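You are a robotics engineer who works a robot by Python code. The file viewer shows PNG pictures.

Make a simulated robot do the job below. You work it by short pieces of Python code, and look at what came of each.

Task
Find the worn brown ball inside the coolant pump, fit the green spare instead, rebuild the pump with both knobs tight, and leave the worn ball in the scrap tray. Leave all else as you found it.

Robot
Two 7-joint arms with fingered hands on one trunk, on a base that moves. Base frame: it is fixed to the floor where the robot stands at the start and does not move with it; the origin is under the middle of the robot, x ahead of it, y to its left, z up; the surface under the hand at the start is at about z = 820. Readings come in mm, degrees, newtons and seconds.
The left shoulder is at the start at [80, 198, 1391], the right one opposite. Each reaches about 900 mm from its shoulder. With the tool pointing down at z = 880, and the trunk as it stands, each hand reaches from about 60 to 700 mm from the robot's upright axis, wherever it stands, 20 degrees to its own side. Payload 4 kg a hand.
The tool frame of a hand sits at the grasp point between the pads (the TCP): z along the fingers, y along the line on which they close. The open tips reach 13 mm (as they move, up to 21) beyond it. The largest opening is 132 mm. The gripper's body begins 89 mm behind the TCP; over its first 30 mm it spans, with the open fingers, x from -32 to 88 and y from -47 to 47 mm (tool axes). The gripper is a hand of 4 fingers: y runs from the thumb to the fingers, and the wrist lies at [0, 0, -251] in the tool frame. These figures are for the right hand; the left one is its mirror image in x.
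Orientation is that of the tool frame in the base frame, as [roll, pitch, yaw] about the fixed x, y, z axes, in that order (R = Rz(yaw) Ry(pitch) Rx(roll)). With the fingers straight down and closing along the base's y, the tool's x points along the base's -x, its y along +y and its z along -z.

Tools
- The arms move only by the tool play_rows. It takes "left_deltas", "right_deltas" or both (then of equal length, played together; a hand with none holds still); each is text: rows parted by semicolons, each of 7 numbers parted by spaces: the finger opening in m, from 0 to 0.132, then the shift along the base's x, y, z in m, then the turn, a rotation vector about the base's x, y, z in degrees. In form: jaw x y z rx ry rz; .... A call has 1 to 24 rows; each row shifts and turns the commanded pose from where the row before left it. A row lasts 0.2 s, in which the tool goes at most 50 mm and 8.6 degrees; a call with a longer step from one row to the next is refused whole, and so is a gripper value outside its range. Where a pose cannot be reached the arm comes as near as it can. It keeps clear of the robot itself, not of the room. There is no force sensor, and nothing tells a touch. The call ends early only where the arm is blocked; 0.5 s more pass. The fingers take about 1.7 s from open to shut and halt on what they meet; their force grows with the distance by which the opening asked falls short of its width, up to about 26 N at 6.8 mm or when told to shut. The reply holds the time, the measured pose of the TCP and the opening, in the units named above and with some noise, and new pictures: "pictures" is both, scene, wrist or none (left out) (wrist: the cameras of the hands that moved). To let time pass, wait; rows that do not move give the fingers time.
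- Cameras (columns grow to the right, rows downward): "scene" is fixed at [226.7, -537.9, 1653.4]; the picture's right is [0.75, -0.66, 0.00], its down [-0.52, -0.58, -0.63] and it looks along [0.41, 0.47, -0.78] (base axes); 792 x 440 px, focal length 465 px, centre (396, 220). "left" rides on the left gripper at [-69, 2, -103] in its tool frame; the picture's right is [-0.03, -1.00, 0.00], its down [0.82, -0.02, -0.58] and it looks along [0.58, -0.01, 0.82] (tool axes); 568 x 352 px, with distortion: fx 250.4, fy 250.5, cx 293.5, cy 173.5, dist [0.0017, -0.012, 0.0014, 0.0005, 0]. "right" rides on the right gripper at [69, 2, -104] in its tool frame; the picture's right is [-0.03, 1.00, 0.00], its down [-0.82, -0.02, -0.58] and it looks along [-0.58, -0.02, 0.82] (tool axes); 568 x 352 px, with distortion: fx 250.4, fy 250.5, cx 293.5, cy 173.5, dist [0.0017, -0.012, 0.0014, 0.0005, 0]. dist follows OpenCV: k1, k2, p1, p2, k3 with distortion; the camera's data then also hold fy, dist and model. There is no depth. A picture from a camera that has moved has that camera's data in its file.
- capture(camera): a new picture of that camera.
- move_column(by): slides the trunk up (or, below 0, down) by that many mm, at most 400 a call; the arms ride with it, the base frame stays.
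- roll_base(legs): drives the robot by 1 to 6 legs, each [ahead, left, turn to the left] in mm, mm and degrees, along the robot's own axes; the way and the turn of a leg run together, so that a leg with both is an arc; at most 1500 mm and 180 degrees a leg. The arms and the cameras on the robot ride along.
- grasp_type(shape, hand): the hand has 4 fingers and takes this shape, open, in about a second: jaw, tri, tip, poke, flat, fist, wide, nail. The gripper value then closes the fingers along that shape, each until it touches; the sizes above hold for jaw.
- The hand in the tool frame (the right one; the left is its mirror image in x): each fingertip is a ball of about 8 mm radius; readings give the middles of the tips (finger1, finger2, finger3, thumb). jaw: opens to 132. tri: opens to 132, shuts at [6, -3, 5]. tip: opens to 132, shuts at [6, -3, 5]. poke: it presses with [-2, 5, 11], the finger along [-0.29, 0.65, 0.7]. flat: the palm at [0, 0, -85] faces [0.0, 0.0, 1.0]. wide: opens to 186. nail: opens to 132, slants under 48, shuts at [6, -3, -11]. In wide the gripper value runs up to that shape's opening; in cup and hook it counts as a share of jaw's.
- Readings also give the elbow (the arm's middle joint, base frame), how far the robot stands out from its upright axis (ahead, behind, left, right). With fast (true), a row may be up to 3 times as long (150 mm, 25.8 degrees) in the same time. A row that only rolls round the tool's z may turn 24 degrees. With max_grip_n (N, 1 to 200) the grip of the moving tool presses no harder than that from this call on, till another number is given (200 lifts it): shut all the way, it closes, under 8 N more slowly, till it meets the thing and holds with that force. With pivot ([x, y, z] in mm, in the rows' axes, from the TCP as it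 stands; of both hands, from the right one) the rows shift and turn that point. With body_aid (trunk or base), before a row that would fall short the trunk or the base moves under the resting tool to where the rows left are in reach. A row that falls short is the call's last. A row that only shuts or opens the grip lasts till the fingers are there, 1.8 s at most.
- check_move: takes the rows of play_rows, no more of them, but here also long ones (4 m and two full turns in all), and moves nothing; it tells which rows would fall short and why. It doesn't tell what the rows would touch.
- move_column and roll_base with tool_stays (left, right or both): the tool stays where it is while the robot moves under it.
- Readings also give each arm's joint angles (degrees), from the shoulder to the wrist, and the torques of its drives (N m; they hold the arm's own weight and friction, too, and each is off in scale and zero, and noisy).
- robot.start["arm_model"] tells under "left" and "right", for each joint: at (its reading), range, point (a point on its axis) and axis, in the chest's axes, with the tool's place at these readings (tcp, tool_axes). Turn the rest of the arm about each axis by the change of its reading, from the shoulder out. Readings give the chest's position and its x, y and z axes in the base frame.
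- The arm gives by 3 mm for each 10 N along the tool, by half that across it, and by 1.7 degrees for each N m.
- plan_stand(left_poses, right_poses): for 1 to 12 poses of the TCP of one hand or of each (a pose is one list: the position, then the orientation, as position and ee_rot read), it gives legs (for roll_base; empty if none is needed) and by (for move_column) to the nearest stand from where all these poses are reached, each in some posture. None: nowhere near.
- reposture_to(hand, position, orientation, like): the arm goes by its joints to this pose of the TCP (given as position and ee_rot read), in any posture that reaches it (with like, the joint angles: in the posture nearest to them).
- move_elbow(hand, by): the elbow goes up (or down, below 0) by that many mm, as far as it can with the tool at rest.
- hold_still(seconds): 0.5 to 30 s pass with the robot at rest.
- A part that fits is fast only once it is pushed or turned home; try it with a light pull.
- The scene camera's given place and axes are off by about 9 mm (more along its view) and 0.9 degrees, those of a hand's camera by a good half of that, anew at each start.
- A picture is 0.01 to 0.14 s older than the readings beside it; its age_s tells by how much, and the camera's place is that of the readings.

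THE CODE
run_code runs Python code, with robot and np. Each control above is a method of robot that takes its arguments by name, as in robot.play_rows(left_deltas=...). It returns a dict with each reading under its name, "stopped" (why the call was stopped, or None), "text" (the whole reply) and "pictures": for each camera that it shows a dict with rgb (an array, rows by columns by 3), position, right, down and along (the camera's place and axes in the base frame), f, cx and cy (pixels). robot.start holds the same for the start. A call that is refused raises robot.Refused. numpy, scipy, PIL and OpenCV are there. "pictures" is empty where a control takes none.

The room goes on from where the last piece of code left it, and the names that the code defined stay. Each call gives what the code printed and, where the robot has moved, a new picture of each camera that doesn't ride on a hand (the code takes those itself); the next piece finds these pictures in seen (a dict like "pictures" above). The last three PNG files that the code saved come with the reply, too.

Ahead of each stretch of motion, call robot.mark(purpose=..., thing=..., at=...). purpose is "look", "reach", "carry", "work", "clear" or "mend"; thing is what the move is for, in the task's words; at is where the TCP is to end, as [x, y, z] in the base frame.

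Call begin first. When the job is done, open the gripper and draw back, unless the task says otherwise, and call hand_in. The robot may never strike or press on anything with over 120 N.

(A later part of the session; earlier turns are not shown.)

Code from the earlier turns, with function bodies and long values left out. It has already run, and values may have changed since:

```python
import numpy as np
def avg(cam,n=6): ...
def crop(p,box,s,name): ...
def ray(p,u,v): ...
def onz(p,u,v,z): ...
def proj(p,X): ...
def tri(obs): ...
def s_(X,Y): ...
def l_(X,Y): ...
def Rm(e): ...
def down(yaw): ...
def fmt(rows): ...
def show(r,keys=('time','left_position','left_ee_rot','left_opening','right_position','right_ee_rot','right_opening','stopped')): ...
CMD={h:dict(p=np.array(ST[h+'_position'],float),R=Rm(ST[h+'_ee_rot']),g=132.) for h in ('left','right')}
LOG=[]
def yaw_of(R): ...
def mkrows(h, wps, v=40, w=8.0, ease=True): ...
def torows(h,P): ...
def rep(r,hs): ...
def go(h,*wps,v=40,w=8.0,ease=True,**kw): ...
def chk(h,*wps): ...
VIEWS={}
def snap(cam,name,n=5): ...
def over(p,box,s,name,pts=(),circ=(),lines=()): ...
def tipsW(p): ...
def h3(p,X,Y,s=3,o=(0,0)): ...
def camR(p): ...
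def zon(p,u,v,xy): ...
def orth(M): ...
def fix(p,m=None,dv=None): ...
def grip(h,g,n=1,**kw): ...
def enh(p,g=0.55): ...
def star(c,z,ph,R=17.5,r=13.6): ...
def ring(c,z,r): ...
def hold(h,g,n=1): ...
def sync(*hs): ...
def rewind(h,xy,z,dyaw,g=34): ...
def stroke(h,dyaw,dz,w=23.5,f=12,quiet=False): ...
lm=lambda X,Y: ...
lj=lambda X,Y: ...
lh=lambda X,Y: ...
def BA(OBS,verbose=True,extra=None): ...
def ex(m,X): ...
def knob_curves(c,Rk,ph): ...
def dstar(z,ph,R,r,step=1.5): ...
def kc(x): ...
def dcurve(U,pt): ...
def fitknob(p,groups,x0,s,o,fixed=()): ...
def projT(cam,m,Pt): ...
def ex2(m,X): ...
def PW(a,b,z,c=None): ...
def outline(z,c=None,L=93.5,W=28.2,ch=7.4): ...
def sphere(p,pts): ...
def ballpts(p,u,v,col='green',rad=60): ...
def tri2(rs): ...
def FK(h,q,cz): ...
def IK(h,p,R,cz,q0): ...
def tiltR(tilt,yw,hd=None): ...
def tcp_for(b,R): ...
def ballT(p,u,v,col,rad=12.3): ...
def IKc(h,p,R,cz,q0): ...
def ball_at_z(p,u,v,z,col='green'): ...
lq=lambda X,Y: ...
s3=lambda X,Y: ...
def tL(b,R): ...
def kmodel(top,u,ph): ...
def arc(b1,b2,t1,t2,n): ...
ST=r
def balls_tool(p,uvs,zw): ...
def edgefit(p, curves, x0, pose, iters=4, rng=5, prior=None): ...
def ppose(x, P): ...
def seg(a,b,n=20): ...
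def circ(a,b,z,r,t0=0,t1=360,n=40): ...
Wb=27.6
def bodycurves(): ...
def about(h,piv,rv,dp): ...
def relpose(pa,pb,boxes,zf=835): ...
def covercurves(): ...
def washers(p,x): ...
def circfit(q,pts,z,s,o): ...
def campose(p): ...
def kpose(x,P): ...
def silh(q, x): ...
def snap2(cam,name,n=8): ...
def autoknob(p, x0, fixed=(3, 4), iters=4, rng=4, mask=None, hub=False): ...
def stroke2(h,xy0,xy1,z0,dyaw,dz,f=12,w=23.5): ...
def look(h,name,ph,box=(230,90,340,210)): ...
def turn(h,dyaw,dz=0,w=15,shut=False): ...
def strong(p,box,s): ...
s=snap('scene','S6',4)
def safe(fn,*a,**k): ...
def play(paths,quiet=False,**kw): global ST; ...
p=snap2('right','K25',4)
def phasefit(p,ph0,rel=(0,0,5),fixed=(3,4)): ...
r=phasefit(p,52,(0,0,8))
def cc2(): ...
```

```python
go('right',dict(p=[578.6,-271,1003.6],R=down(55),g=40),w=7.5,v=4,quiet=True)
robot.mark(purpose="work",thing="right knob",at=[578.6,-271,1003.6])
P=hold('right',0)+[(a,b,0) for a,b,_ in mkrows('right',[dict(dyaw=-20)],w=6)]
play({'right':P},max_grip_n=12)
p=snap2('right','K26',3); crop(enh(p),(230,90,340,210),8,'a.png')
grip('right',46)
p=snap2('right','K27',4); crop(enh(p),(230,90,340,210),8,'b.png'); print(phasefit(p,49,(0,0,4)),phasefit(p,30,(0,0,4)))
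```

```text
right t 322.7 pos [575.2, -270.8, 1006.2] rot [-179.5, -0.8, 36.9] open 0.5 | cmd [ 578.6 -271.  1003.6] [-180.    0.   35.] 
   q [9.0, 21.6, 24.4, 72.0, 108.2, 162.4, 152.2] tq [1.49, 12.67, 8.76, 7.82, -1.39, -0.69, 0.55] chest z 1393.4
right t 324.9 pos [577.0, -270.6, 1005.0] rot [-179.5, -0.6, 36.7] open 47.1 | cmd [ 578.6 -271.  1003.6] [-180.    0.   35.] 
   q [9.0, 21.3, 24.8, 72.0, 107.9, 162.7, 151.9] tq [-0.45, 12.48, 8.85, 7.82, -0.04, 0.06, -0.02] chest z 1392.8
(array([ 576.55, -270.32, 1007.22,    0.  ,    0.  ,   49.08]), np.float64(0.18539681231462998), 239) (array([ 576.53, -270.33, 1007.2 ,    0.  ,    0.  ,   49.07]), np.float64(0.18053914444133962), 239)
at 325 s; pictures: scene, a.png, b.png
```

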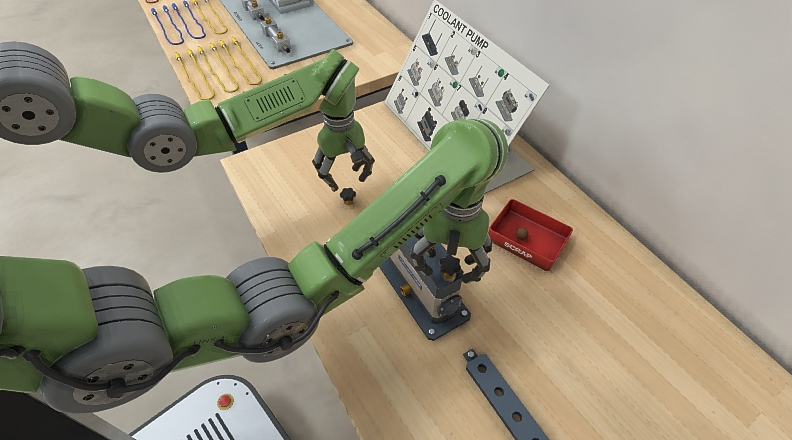

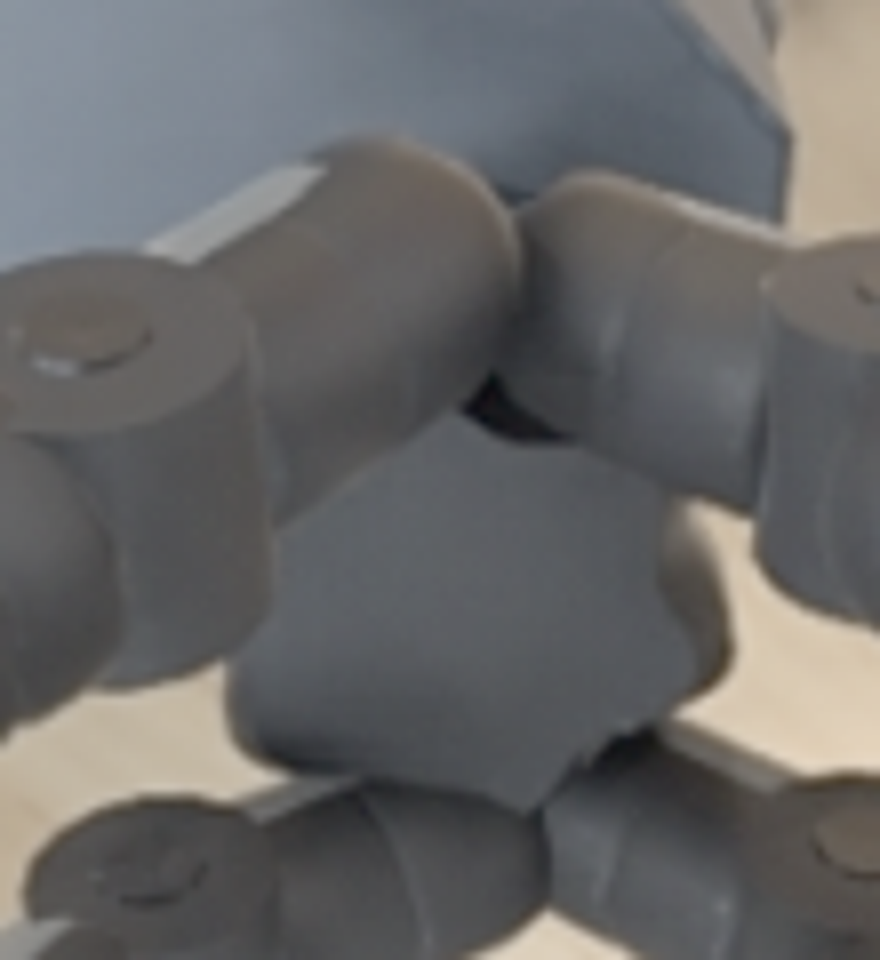

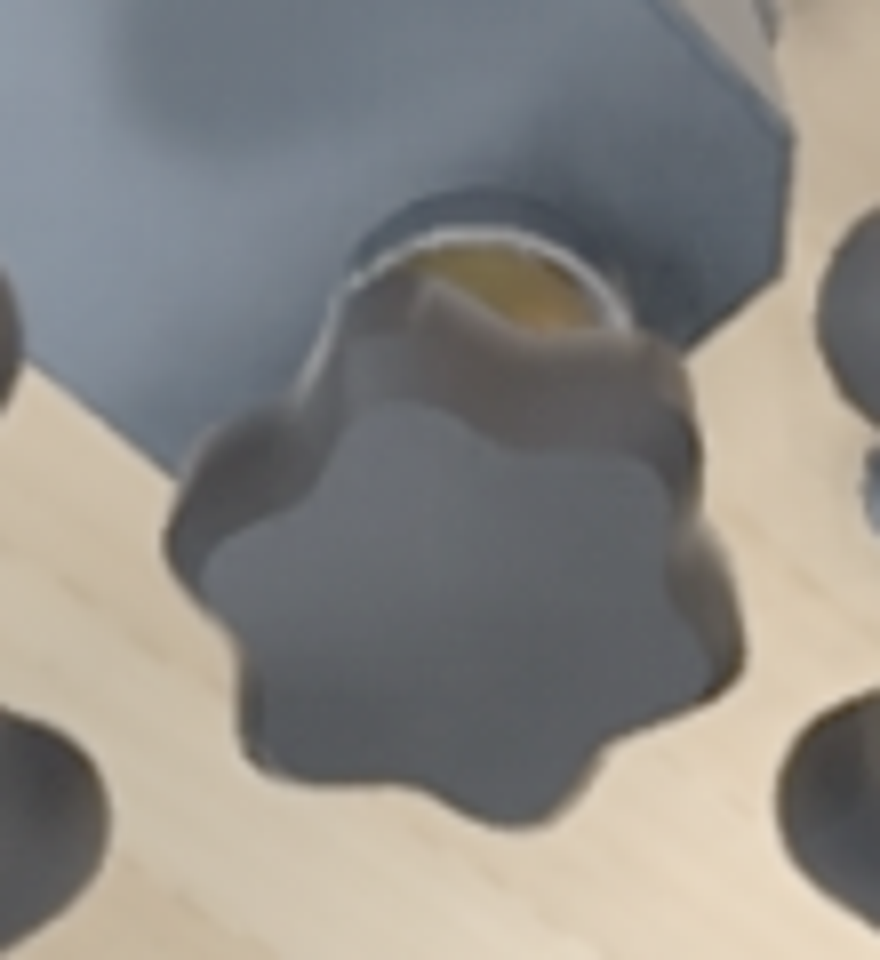

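```python
p=snap2('left','L0',8); print(p['tp'],p['tR'].as_euler('xyz',degrees=True))
best=None
for ph in (0,15,30,45):
    r=autoknob(p,np.array([622,85,852.6,0,0,ph]),fixed=(2,3,4),rng=6,iters=6); print(r)
    if best is None or r[1]/r[2]<best[1]/best[2]: best=r
xl=best[0]; print(xl[:3]-p['tp'])
over(enh(fix(p)),(240,70,340,170),10,'a.png',lines=kc(xl)[:2]); crop(enh(p),(0,0,568,352),2,'b.png')
```

```text
[622.84  86.22 904.03] [-179.55    0.07   75.13]
(array([623.29,  84.25, 852.6 ,   0.  ,  -0.  ,  24.48]), np.float64(0.24964291790213702), 227)
(array([623.29,  84.25, 852.6 ,   0.  ,  -0.  ,  24.48]), np.float64(0.2496806996754128), 227)
(array([623.29,  84.25, 852.6 ,   0.  ,  -0.  ,  24.48]), np.float64(0.24968491819891525), 227)
(array([623.29,  84.25, 852.6 ,   0.  ,  -0.  ,  24.48]), np.float64(0.2507328989483451), 227)
[  0.45  -1.98 -51.43]
at 325 s; pictures: a.png, b.png
```

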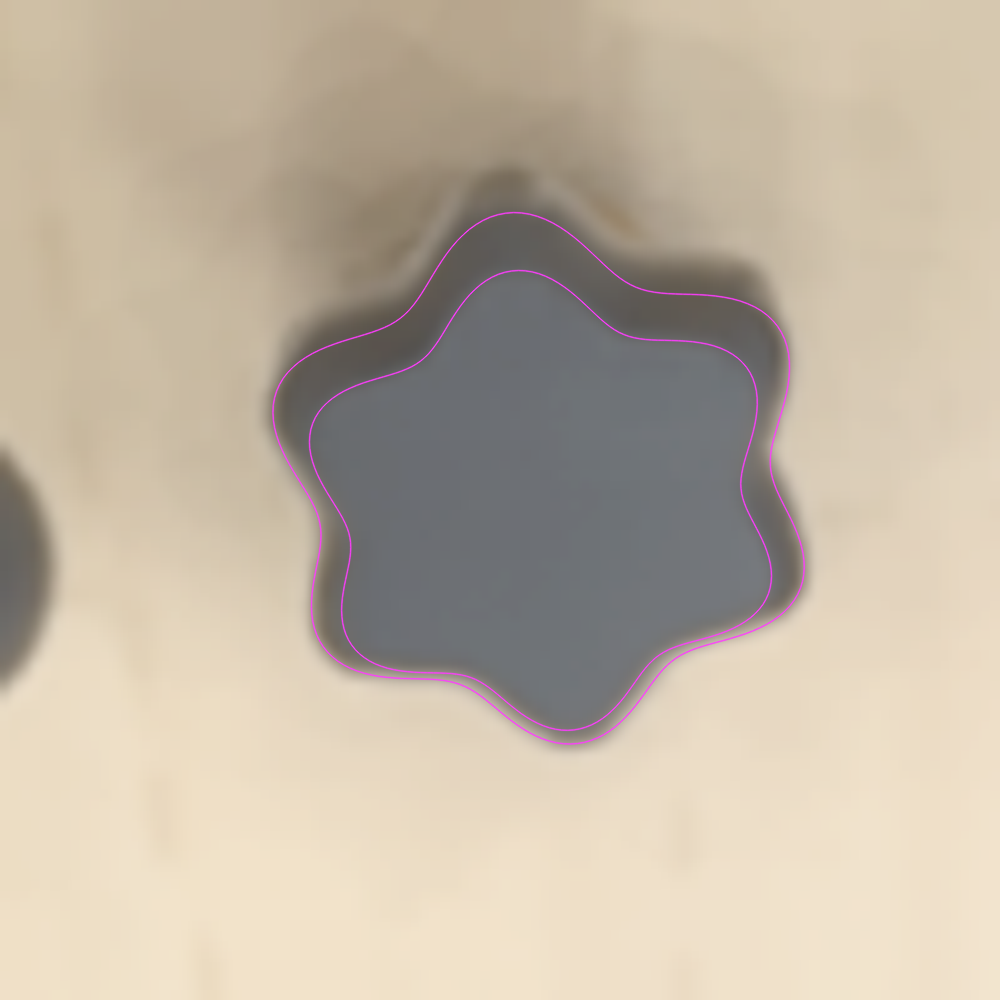

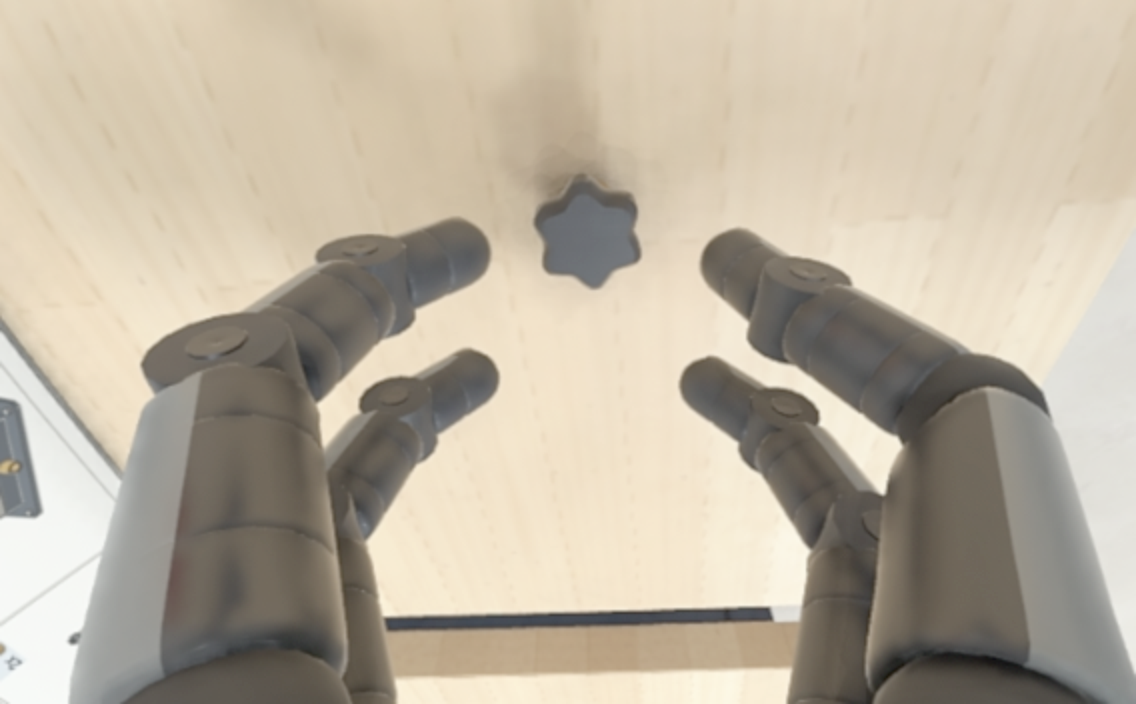

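```python
robot.mark(purpose="reach",thing="left knob",at=[622.9,83.6,849.7])
c=CMD['right']['p'].copy()
PR=mkrows('right',[dict(p=[c[0],c[1],1038],g=52,v=20),dict(p=[550,-320,1055],R=down(50),g=60),dict(p=[480,-430,1050],R=down(80),g=70)],v=35,w=7.5)
PL=mkrows('left',[dict(p=[622.85,83.6,880],R=down(84.5),g=42,v=8),dict(p=[622.85,83.6,849.7],g=38,v=8)],v=8,w=7.5)
print(len(PR),len(PL))
play({'left':PL,'right':PR})
p=snap2('left','L1',6); r=autoknob(p,np.array([*(p['tp']+[0,0,3]),0,0,84.5]),hub=True,rng=6,iters=6); print(r,r[0][:3]-p['tp'])
over(enh(fix(p)),(240,110,350,220),9,'a.png',lines=kc(r[0]))
s=snap('scene','S7',4); crop(enh(s,0.8),(370,190,500,350),6,'c.png')
```

```text
9 8
left t 327.8 pos [623.5, 83.9, 850.8] rot [-179.5, 0.1, 84.6] open 37.4 | cmd [622.85  83.6  849.7 ] [180.    0.   84.5] 
   q [-11.8, 49.0, -14.3, 49.9, 148.3, 102.4, 154.2] tq [2.82, 18.4, 17.31, 2.46, -0.04, -0.37, 0.31] chest z 1395.6
right t 327.8 pos [477.6, -431.1, 1052.4] rot [-179.4, -0.7, 81.8] open 69.0 | cmd [ 480. -430. 1050.] [-180.    0.   80.] 
   q [31.1, -3.8, 81.4, 33.6, 121.8, 146.2, 98.8] tq [-0.48, 10.28, 9.81, 7.7, -0.1, 0.06, 0.0] chest z 1395.6
(array([622.26,  83.9 , 854.85,  -0.  ,   0.  ,  85.04]), np.float64(0.13737508007897098), 282) [-0.24 -1.13  4.47]
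at 328 s; pictures: scene, a.png, c.png
```

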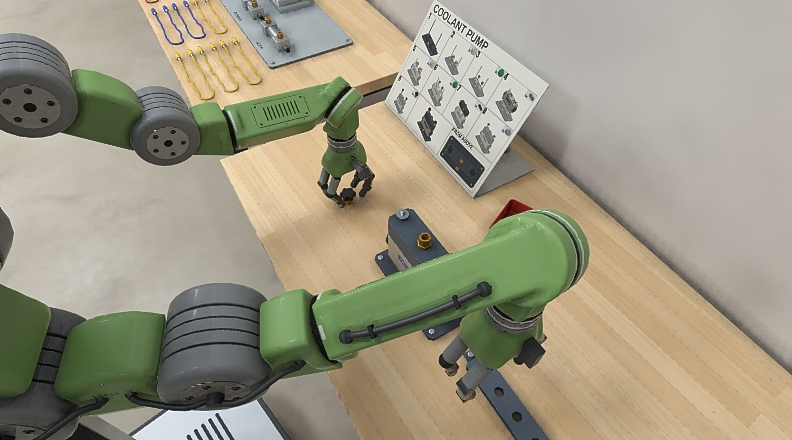

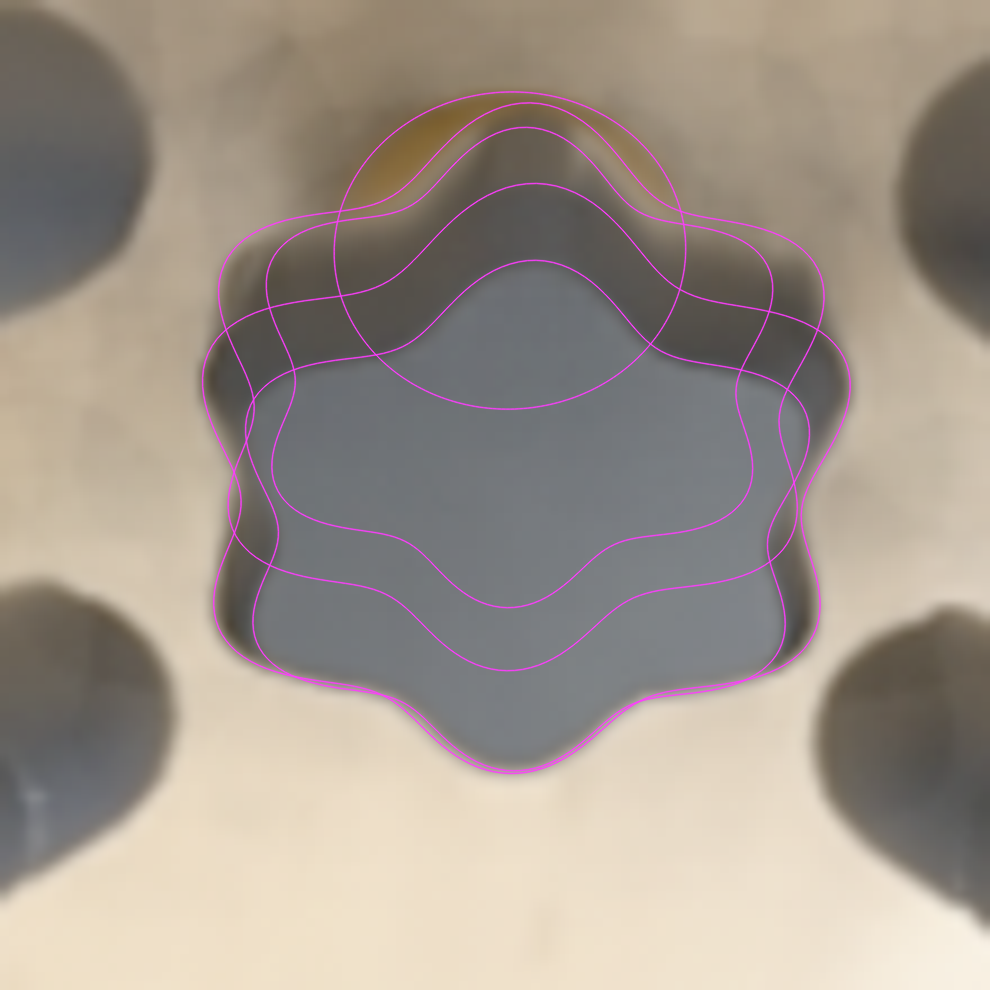

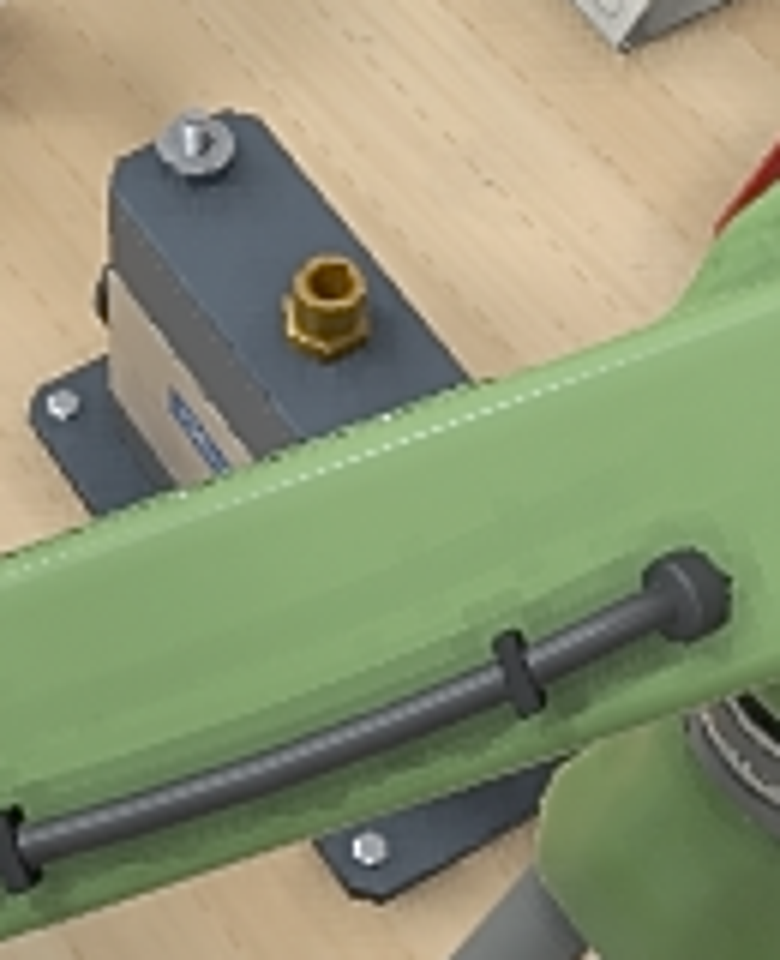

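```python
c=CMD['left']['p']+[-0.25,-1.3,1.0]
play({'left':[(c,CMD['left']['R'],38),(c,CMD['left']['R'],0),(c,CMD['left']['R'],0)]},max_grip_n=12)
robot.mark(purpose="carry",thing="left knob",at=[606.6,-121.8,1011])
go('left',dict(p=c+[0,0,25],v=20),dict(p=[618,20,1000],R=down(84)),dict(p=[610,-70,1042],R=down(84)),dict(p=[606.6,-121.8,1036],R=down(85),v=25),v=40)
p=snap2('left','L2',3)
crop(enh(p),(0,0,568,352),2,'a.png'); crop(enh(p),(240,70,350,210),8,'b.png')
```

```text
left t 329.5 pos [622.6, 84.0, 851.1] rot [-179.4, 0.2, 84.6] open 16.1 | cmd [622.6  82.3 850.7] [180.    0.   84.5] 
   q [-11.9, 48.9, -14.2, 50.1, 148.2, 102.7, 154.2] tq [2.26, 17.98, 16.98, 2.56, 0.08, -0.32, 0.25] chest z 1395.6
left t 332.7 pos [607.7, -122.6, 1036.1] rot [-179.4, 0.2, 85.2] open 16.0 | cmd [ 606.6 -121.8 1036. ] [180.   0.  85.] 
   q [-31.3, 62.3, -7.5, 49.1, 132.7, 131.2, 158.6] tq [3.12, 21.93, 18.97, 2.95, -0.11, -0.29, 0.24] chest z 1395.6
at 333 s; pictures: scene, a.png, b.png
```

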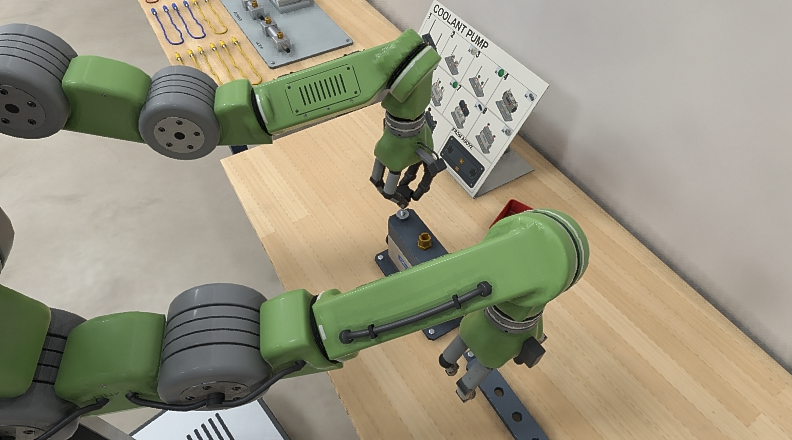

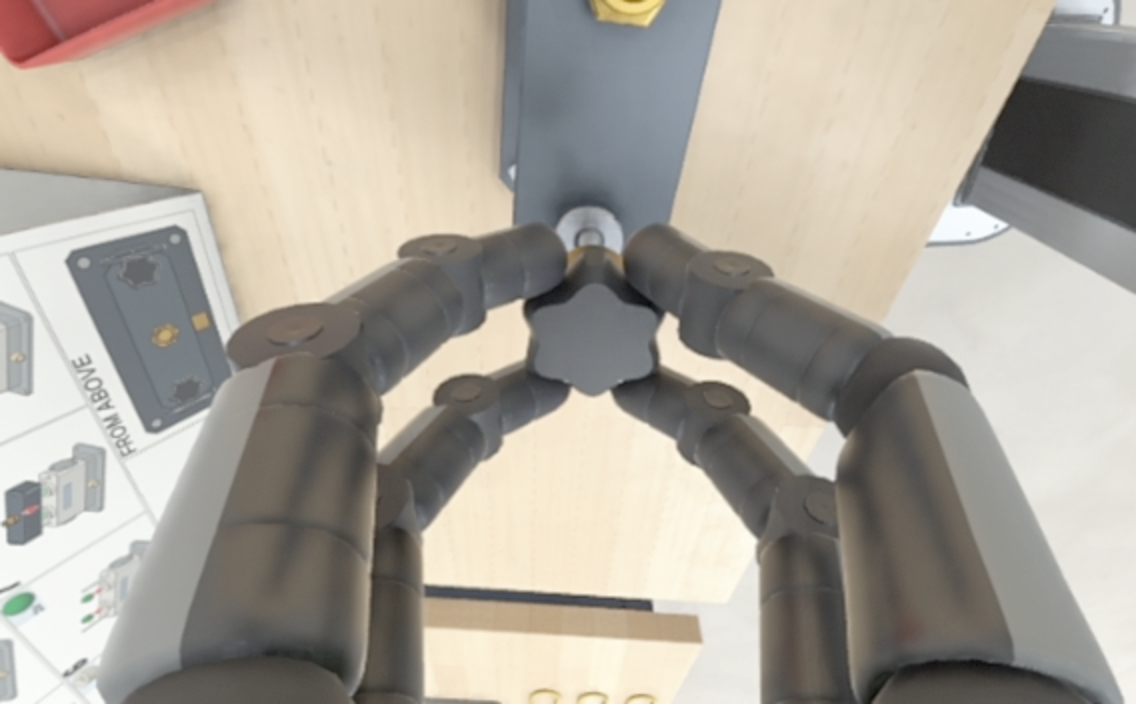

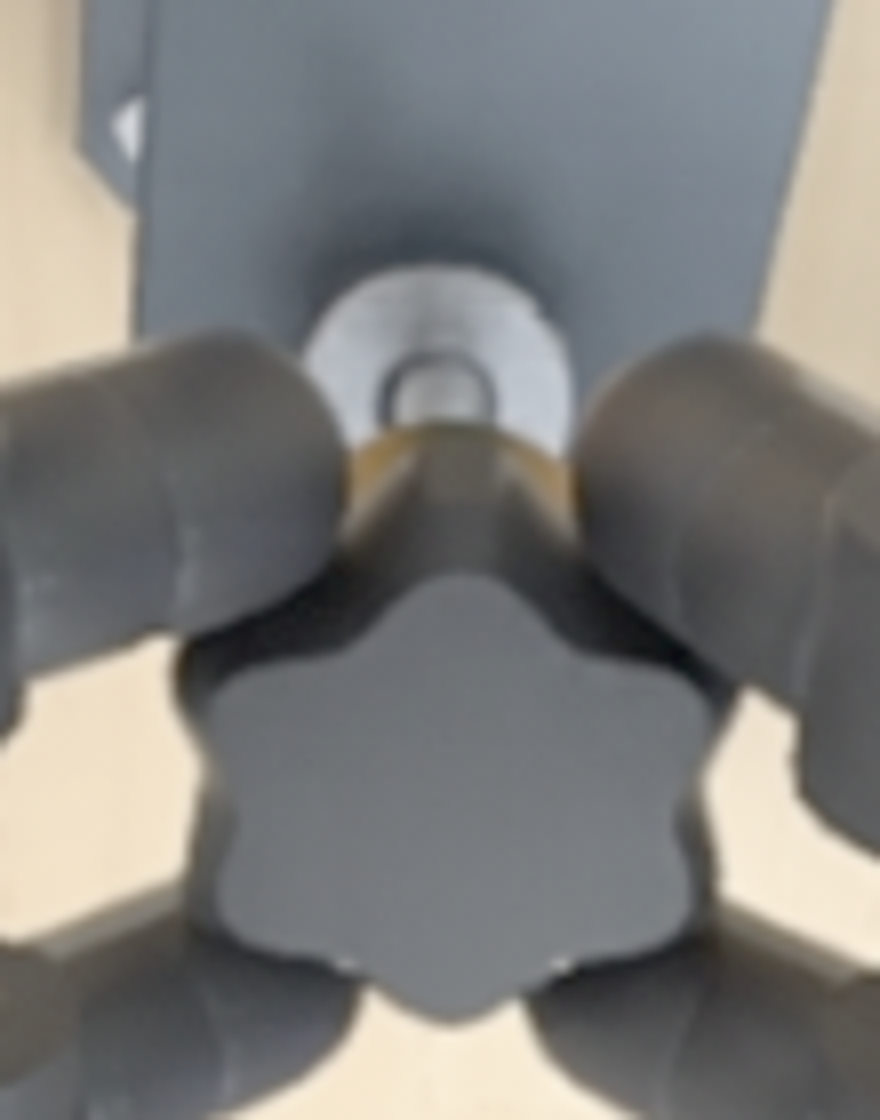

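```python
q=fix(p); o=(240,70)
top=[(460,573),(400,603),(350,650),(270,662),(208,715),(235,820),(217,900),(515,598),(580,650),(660,668),(712,720),(678,810),(692,900)]
wide=[(172,670),(203,775),(187,880),(270,952),(370,982),(450,1025),(530,988),(720,890),(702,780),(738,700)]
hubp=[(355,452),(390,430),(440,420),(500,428),(550,455)]
x0=np.array([*(p['tp']+[0,0,3.5]),0,0,85])
xl2,e=fitknob(p,[((0,),top),((1,),wide),((4,),hubp)],x0,8,o); print(xl2,e,xl2[:3]-p['tp'])
print('hub bottom',kpose(xl2,[[0,0,-32.4]])[0])
xl3,e=fitknob(p,[((0,),top),((1,),wide),((4,),hubp)],x0,8,o,fixed=(3,4)); print(xl3,e,xl3[:3]-p['tp'])
wo=[(305,350),(335,305),(385,272),(440,263),(500,276),(548,322),(573,385),(572,430)]
for z in (973.5,975.5,977.5):
    print(z,circfit(q,wo,z,8,o),circfit(q,[(376,410),(392,370),(437,349),(480,366),(498,405)],z,8,o))
over(enh(q),(240,70,350,210),8,'b.png',lines=kc(xl2)); print(p['tp'])
```

```text
[ 606.95 -121.89 1041.09    0.23   -0.2    87.08] 0.3226408271476717 [ 0.31 -0.12  5.09]
hub bottom [ 607.06 -121.76 1008.69]
[ 606.96 -121.85 1041.07    0.01   -0.     87.08] 0.32327210759299246 [ 0.32 -0.07  5.07]
973.5 (array([ 607.42, -120.03,   12.29]), np.float64(0.25403291761864466)) (array([ 607.27, -119.34,    5.37]), np.float64(0.0694736918532719))
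975.5 (array([ 607.4 , -120.86,   12.14]), np.float64(0.25098078898093235)) (array([ 607.26, -120.18,    5.31]), np.float64(0.06863898641773147))
977.5 (array([ 607.39, -121.7 ,   12.  ]), np.float64(0.24792866039160621)) (array([ 607.25, -121.03,    5.25]), np.float64(0.06780428096135527))
[ 606.64 -121.77 1036.  ]
at 333 s; pictures: b.png
```

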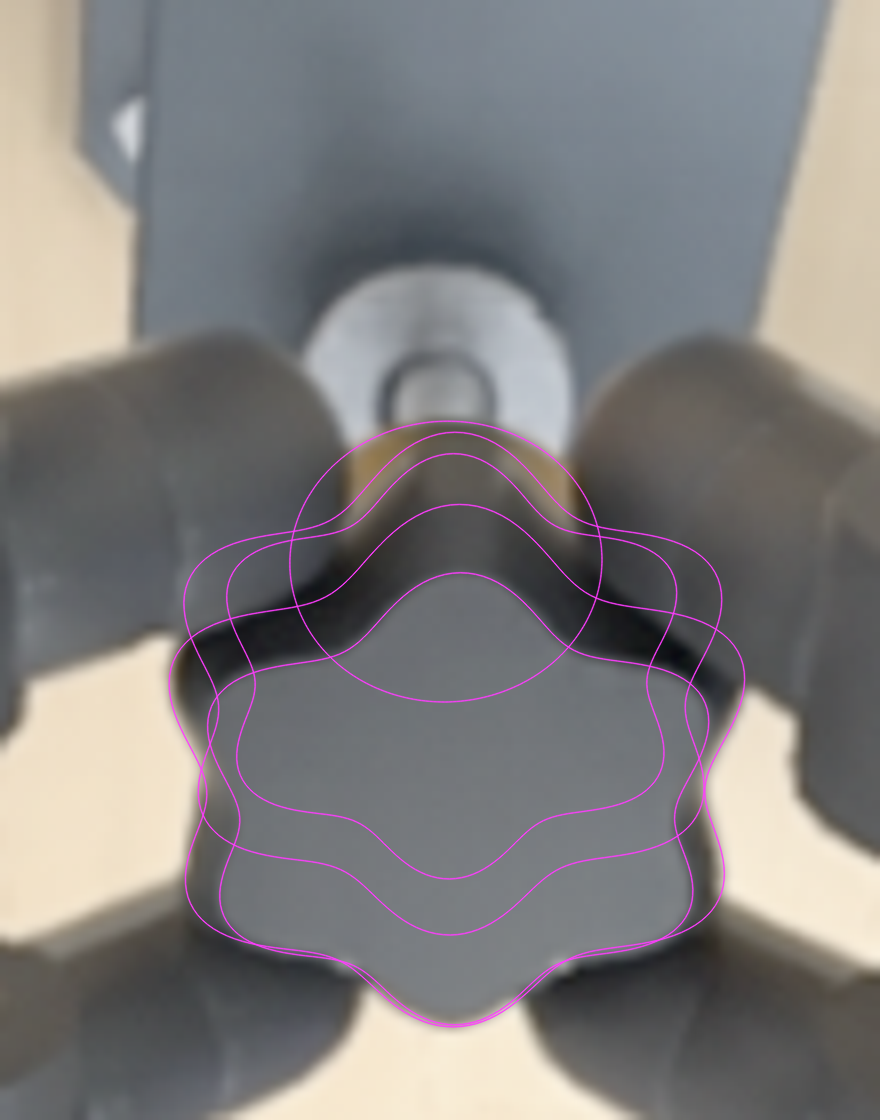

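```python
LX,LY=606.85,-121.4
go('left',dict(p=[LX,LY,1024],v=6),dict(p=[LX,LY,1009.5],v=3))
p=snap2('left','L3',3); crop(enh(p),(240,70,350,210),8,'b.png')
```

```text
left t 334.8 pos [606.4, -121.8, 1009.2] rot [-179.5, 0.3, 85.3] open 16.0 | cmd [ 606.85 -121.4  1009.5 ] [180.   0.  85.] 
   q [-31.2, 62.4, -9.2, 46.6, 137.2, 124.1, 162.8] tq [3.88, 21.63, 18.9, 2.41, -0.53, -0.93, 0.26] chest z 1395.8
at 335 s; pictures: scene, b.png
```

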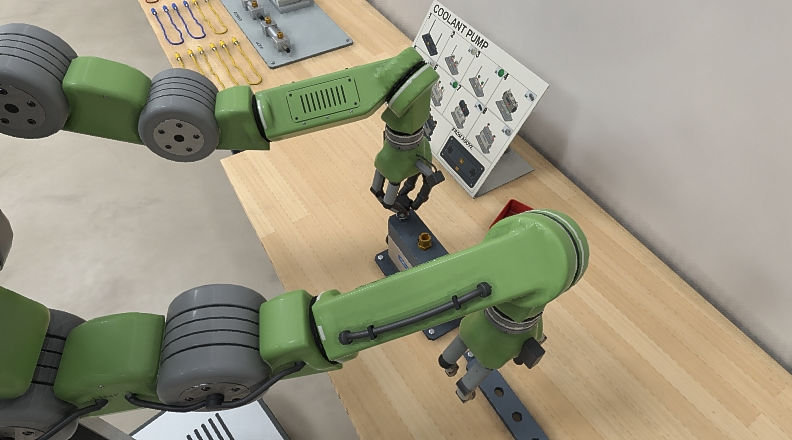

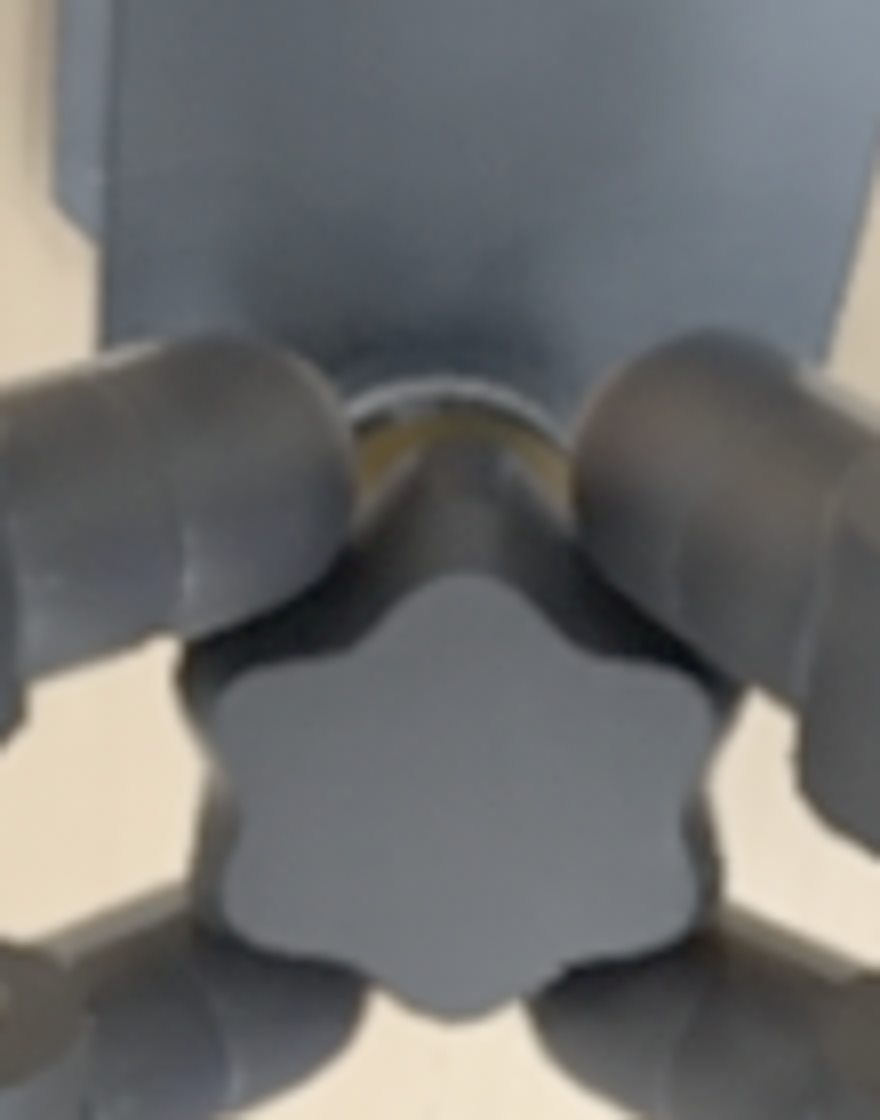

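```python
robot.mark(purpose="work",thing="left knob",at=[606.7,-121.4,1004])
P=mkrows('left',[dict(p=[606.7,-121.3,1008.6],dyaw=-40),dict(p=[606.5,-121.3,1007.4],dyaw=-288)],w=23.5)
play({'left':P},max_grip_n=12)
p=snap2('left','L4',3); crop(enh(p),(240,90,350,210),8,'a.png')
```

```text
left t 338.2 pos [606.4, -120.2, 1007.5] rot [-179.3, 0.0, 117.1] open 15.7 | cmd [ 606.5 -121.3 1007.4] [180.   0. 117.] 
   q [-31.1, 55.1, 9.6, 35.0, 137.2, 124.2, -165.3] tq [4.04, 21.17, 18.99, 2.76, -0.83, -1.6, 0.24] chest z 1380.8
at 338 s; pictures: scene, a.png
```

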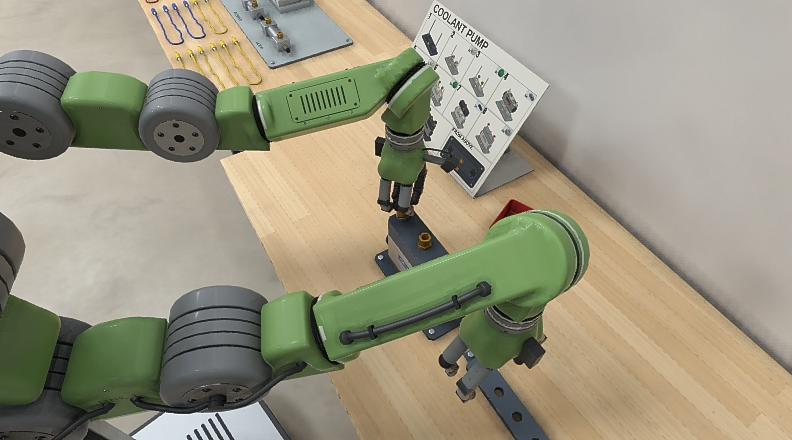

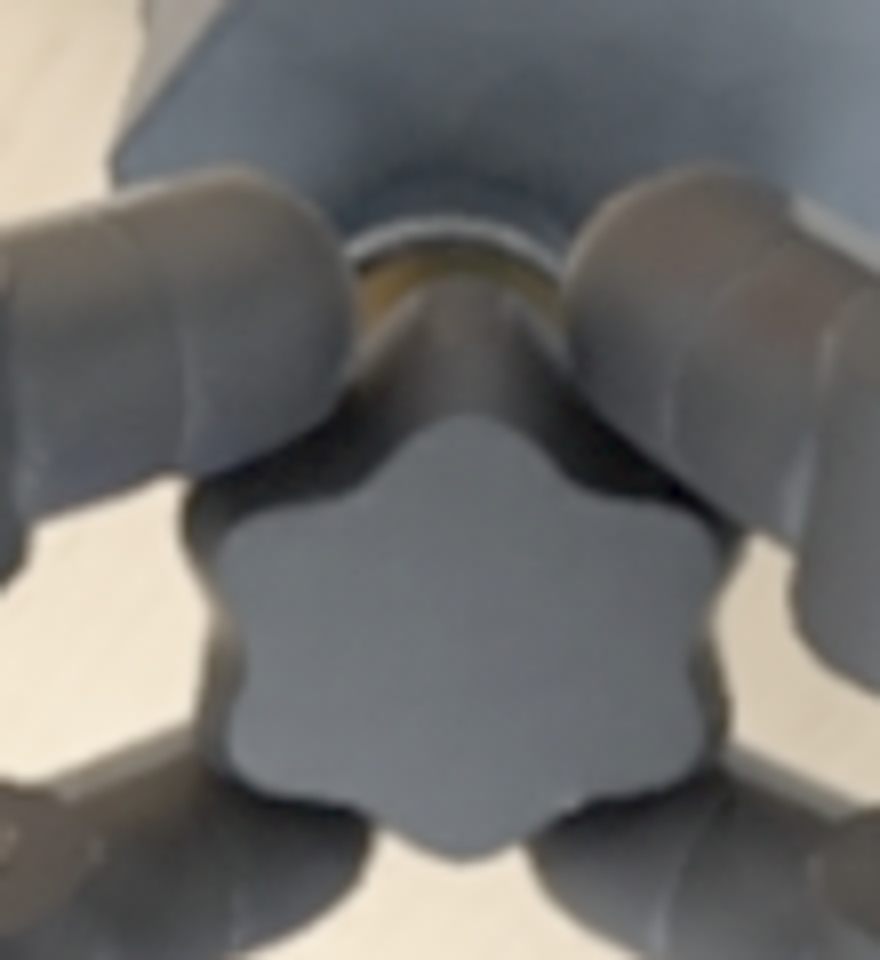

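```python
rewind('left',(606.5,-120.6),1007.4,300,g=38); rep(ST,['left'])
p=snap2('left','L5',4); r=phasefit(p,57,(0,0,5)); print(r,r[0][:3]-p['tp']); over(enh(fix(p)),(240,90,350,210),8,'a.png',lines=kc(r[0])[:2])
```

```text
left t 342.3 pos [608.2, -118.1, 1008.4] rot [-179.5, 0.0, 57.5] open 39.0 | cmd [ 606.5 -120.6 1007.4] [180.   0.  57.] 
   q [-31.1, 61.1, -5.7, 46.4, 134.4, 127.8, 132.8] tq [2.91, 20.1, 18.79, 2.57, -0.12, -0.19, 0.14] chest z 1381.6
(array([ 606.79, -121.07, 1013.32,    0.  ,   -0.  ,   59.05]), np.float64(0.14268734155179685), 229) [-1.06 -3.53  5.92]
at 342 s; pictures: scene, a.png
```

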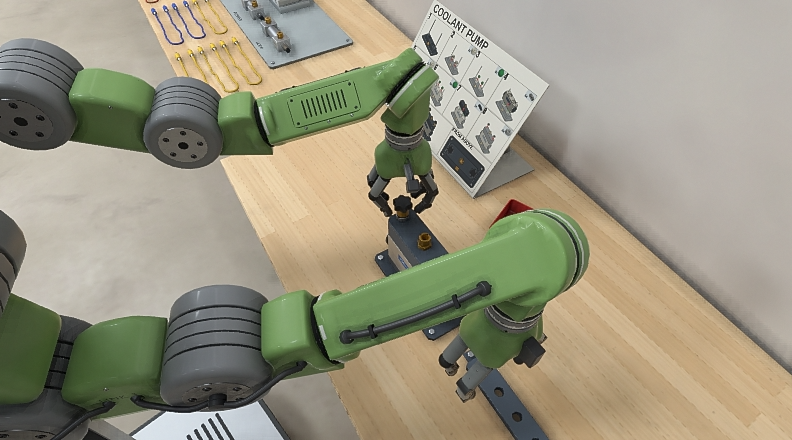

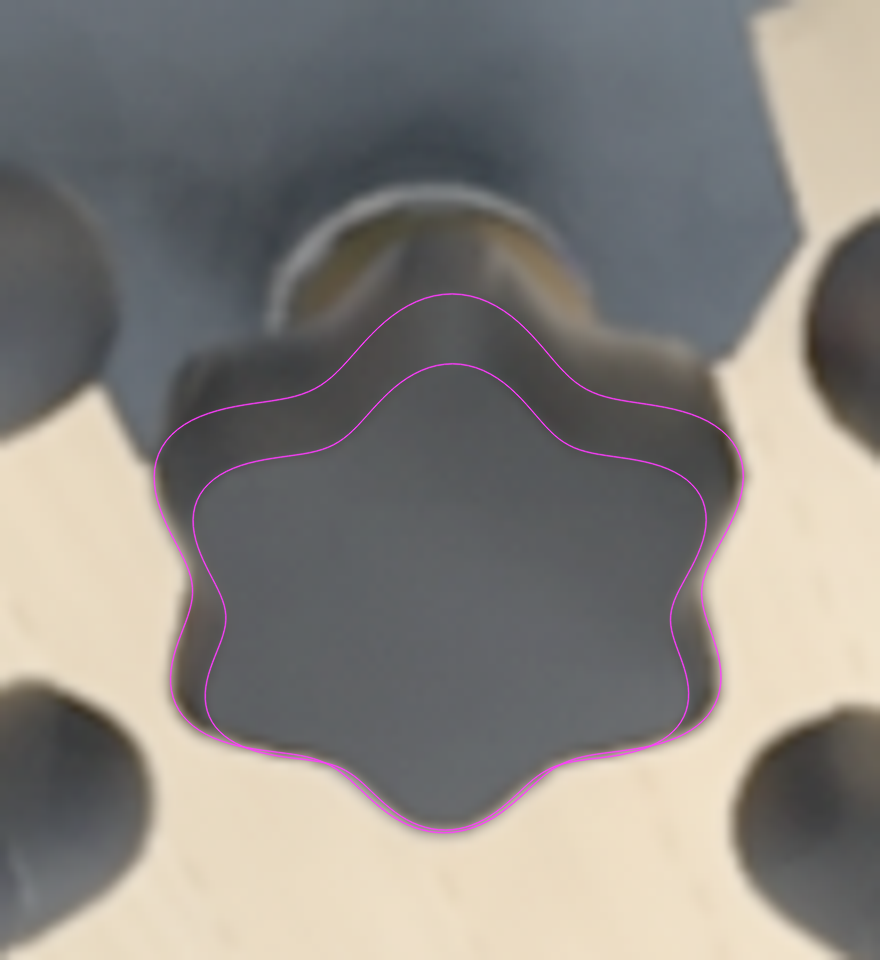

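```python
stroke2('left',(605.8,-123.0),(606.5,-121.0),1007.8,-300,-1.25)
p=snap2('left','L6',3); crop(enh(p),(240,90,350,210),8,'a.png')
rewind('left',(605.8,-123.0),1006.6,300,g=38)
p=snap2('left','L7',4); r=phasefit(p,57,(0,0,5)); print(r,r[0][:3]-p['tp']); crop(enh(p),(240,90,350,210),8,'b.png')
```

```text
left t 345.7 pos [607.2, -121.7, 1005.7] rot [-179.4, -0.1, 117.1] open 15.7 | cmd [ 606.5  -121.   1006.55] [180.   0. 117.] 
   q [-31.2, 53.0, 16.1, 30.6, 137.0, 124.3, -165.3] tq [5.08, 21.66, 20.19, 2.7, -1.16, -1.18, 0.3] chest z 1369.6
(array([ 606.28, -120.91, 1012.84,    0.  ,   -0.  ,   57.94]), np.float64(0.15097491160566712), 227) [-0.11 -1.22  5.41]
at 350 s; pictures: scene, a.png, b.png
```

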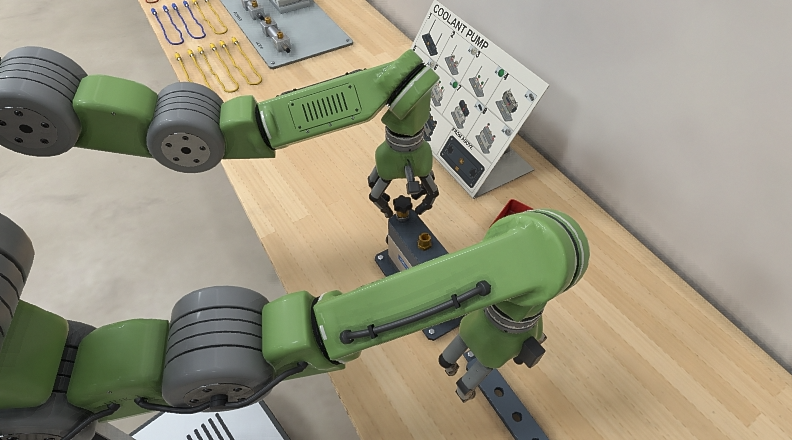

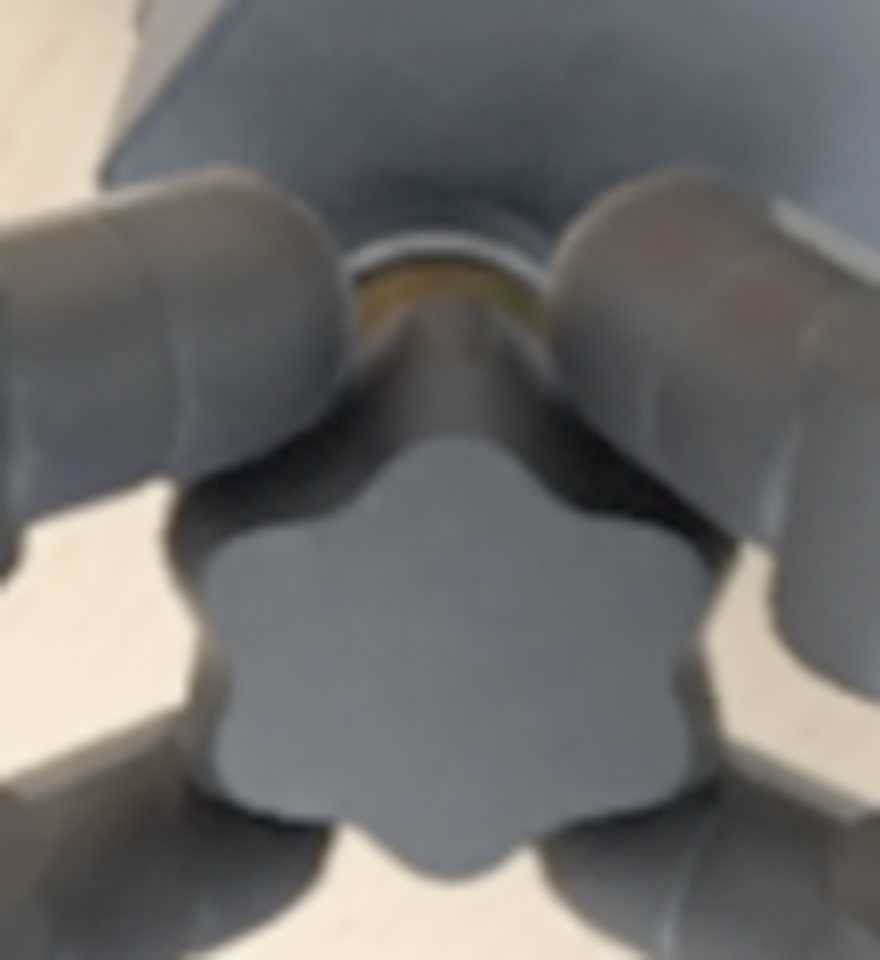

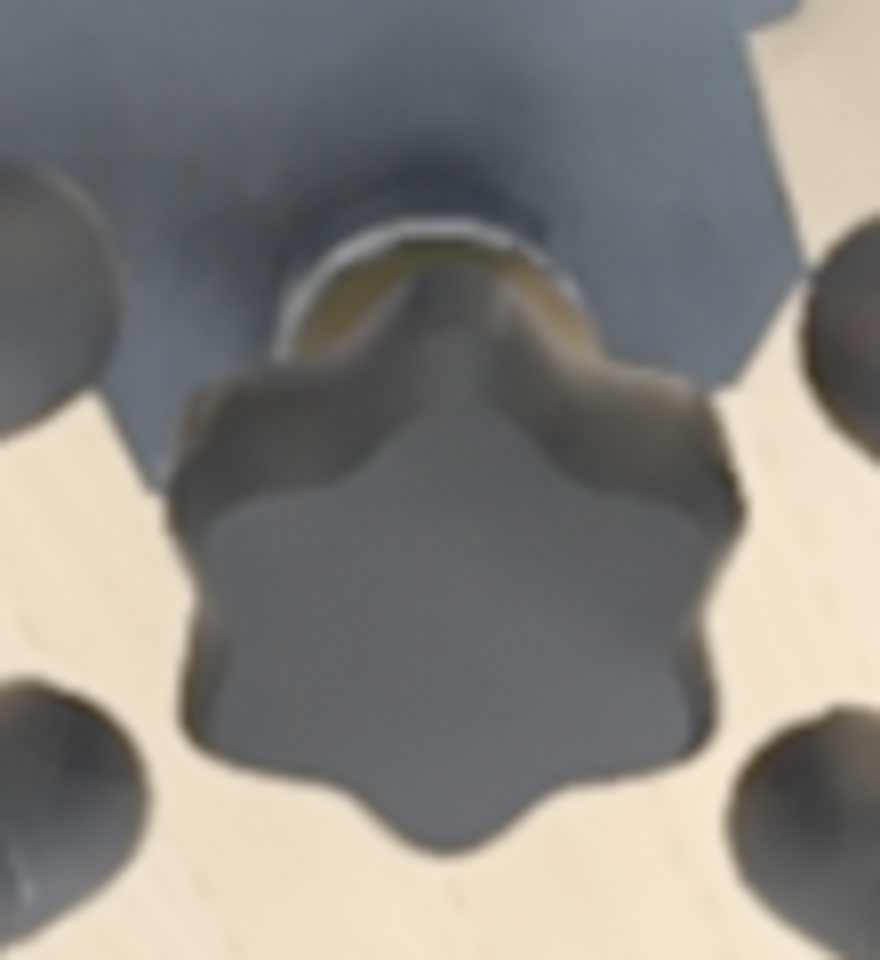

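```python
print(ST['right_joint angles'],ST['chest position'],ST['right_position'])
stroke2('left',(605.8,-123.3),(606.5,-120.6),1006.9,-300,-1.25)
p=snap2('left','L8',3); crop(enh(p),(240,90,350,210),8,'a.png')
rewind('left',(605.8,-123.3),1005.6,300,g=38)
p=snap2('left','L9',4); r=phasefit(p,57,(0,0,5)); print(r,r[0][:3]-p['tp']); crop(enh(p),(240,90,350,210),8,'b.png')
print(ST['right_joint angles'],ST['chest position'],ST['right_position'])
```

```text
[31.0, -3.0, 87.4, 28.0, 119.7, 148.7, 96.9] [6.1, -4.0, 1370.6] [478.0, -431.4, 1051.7]
left t 353.9 pos [607.5, -119.3, 1005.1] rot [-179.3, 0.1, 116.8] open 16.9 | cmd [ 606.5  -120.6  1005.65] [180.   0. 117.] 
   q [-31.0, 51.9, 24.3, 19.9, 140.4, 118.8, -162.7] tq [3.0, 22.74, 20.96, 3.1, -0.27, -1.01, 0.27] chest z 1370.6
(array([ 606.64, -119.4 , 1010.15,    0.  ,   -0.  ,   69.35]), np.float64(0.1302379990786252), 205) [ 0.23 -0.49  5.86]
[31.0, -3.0, 87.4, 28.0, 119.7, 148.7, 96.9] [6.1, -4.0, 1370.6] [478.0, -431.4, 1051.7]
at 358 s; pictures: scene, a.png, b.png
```

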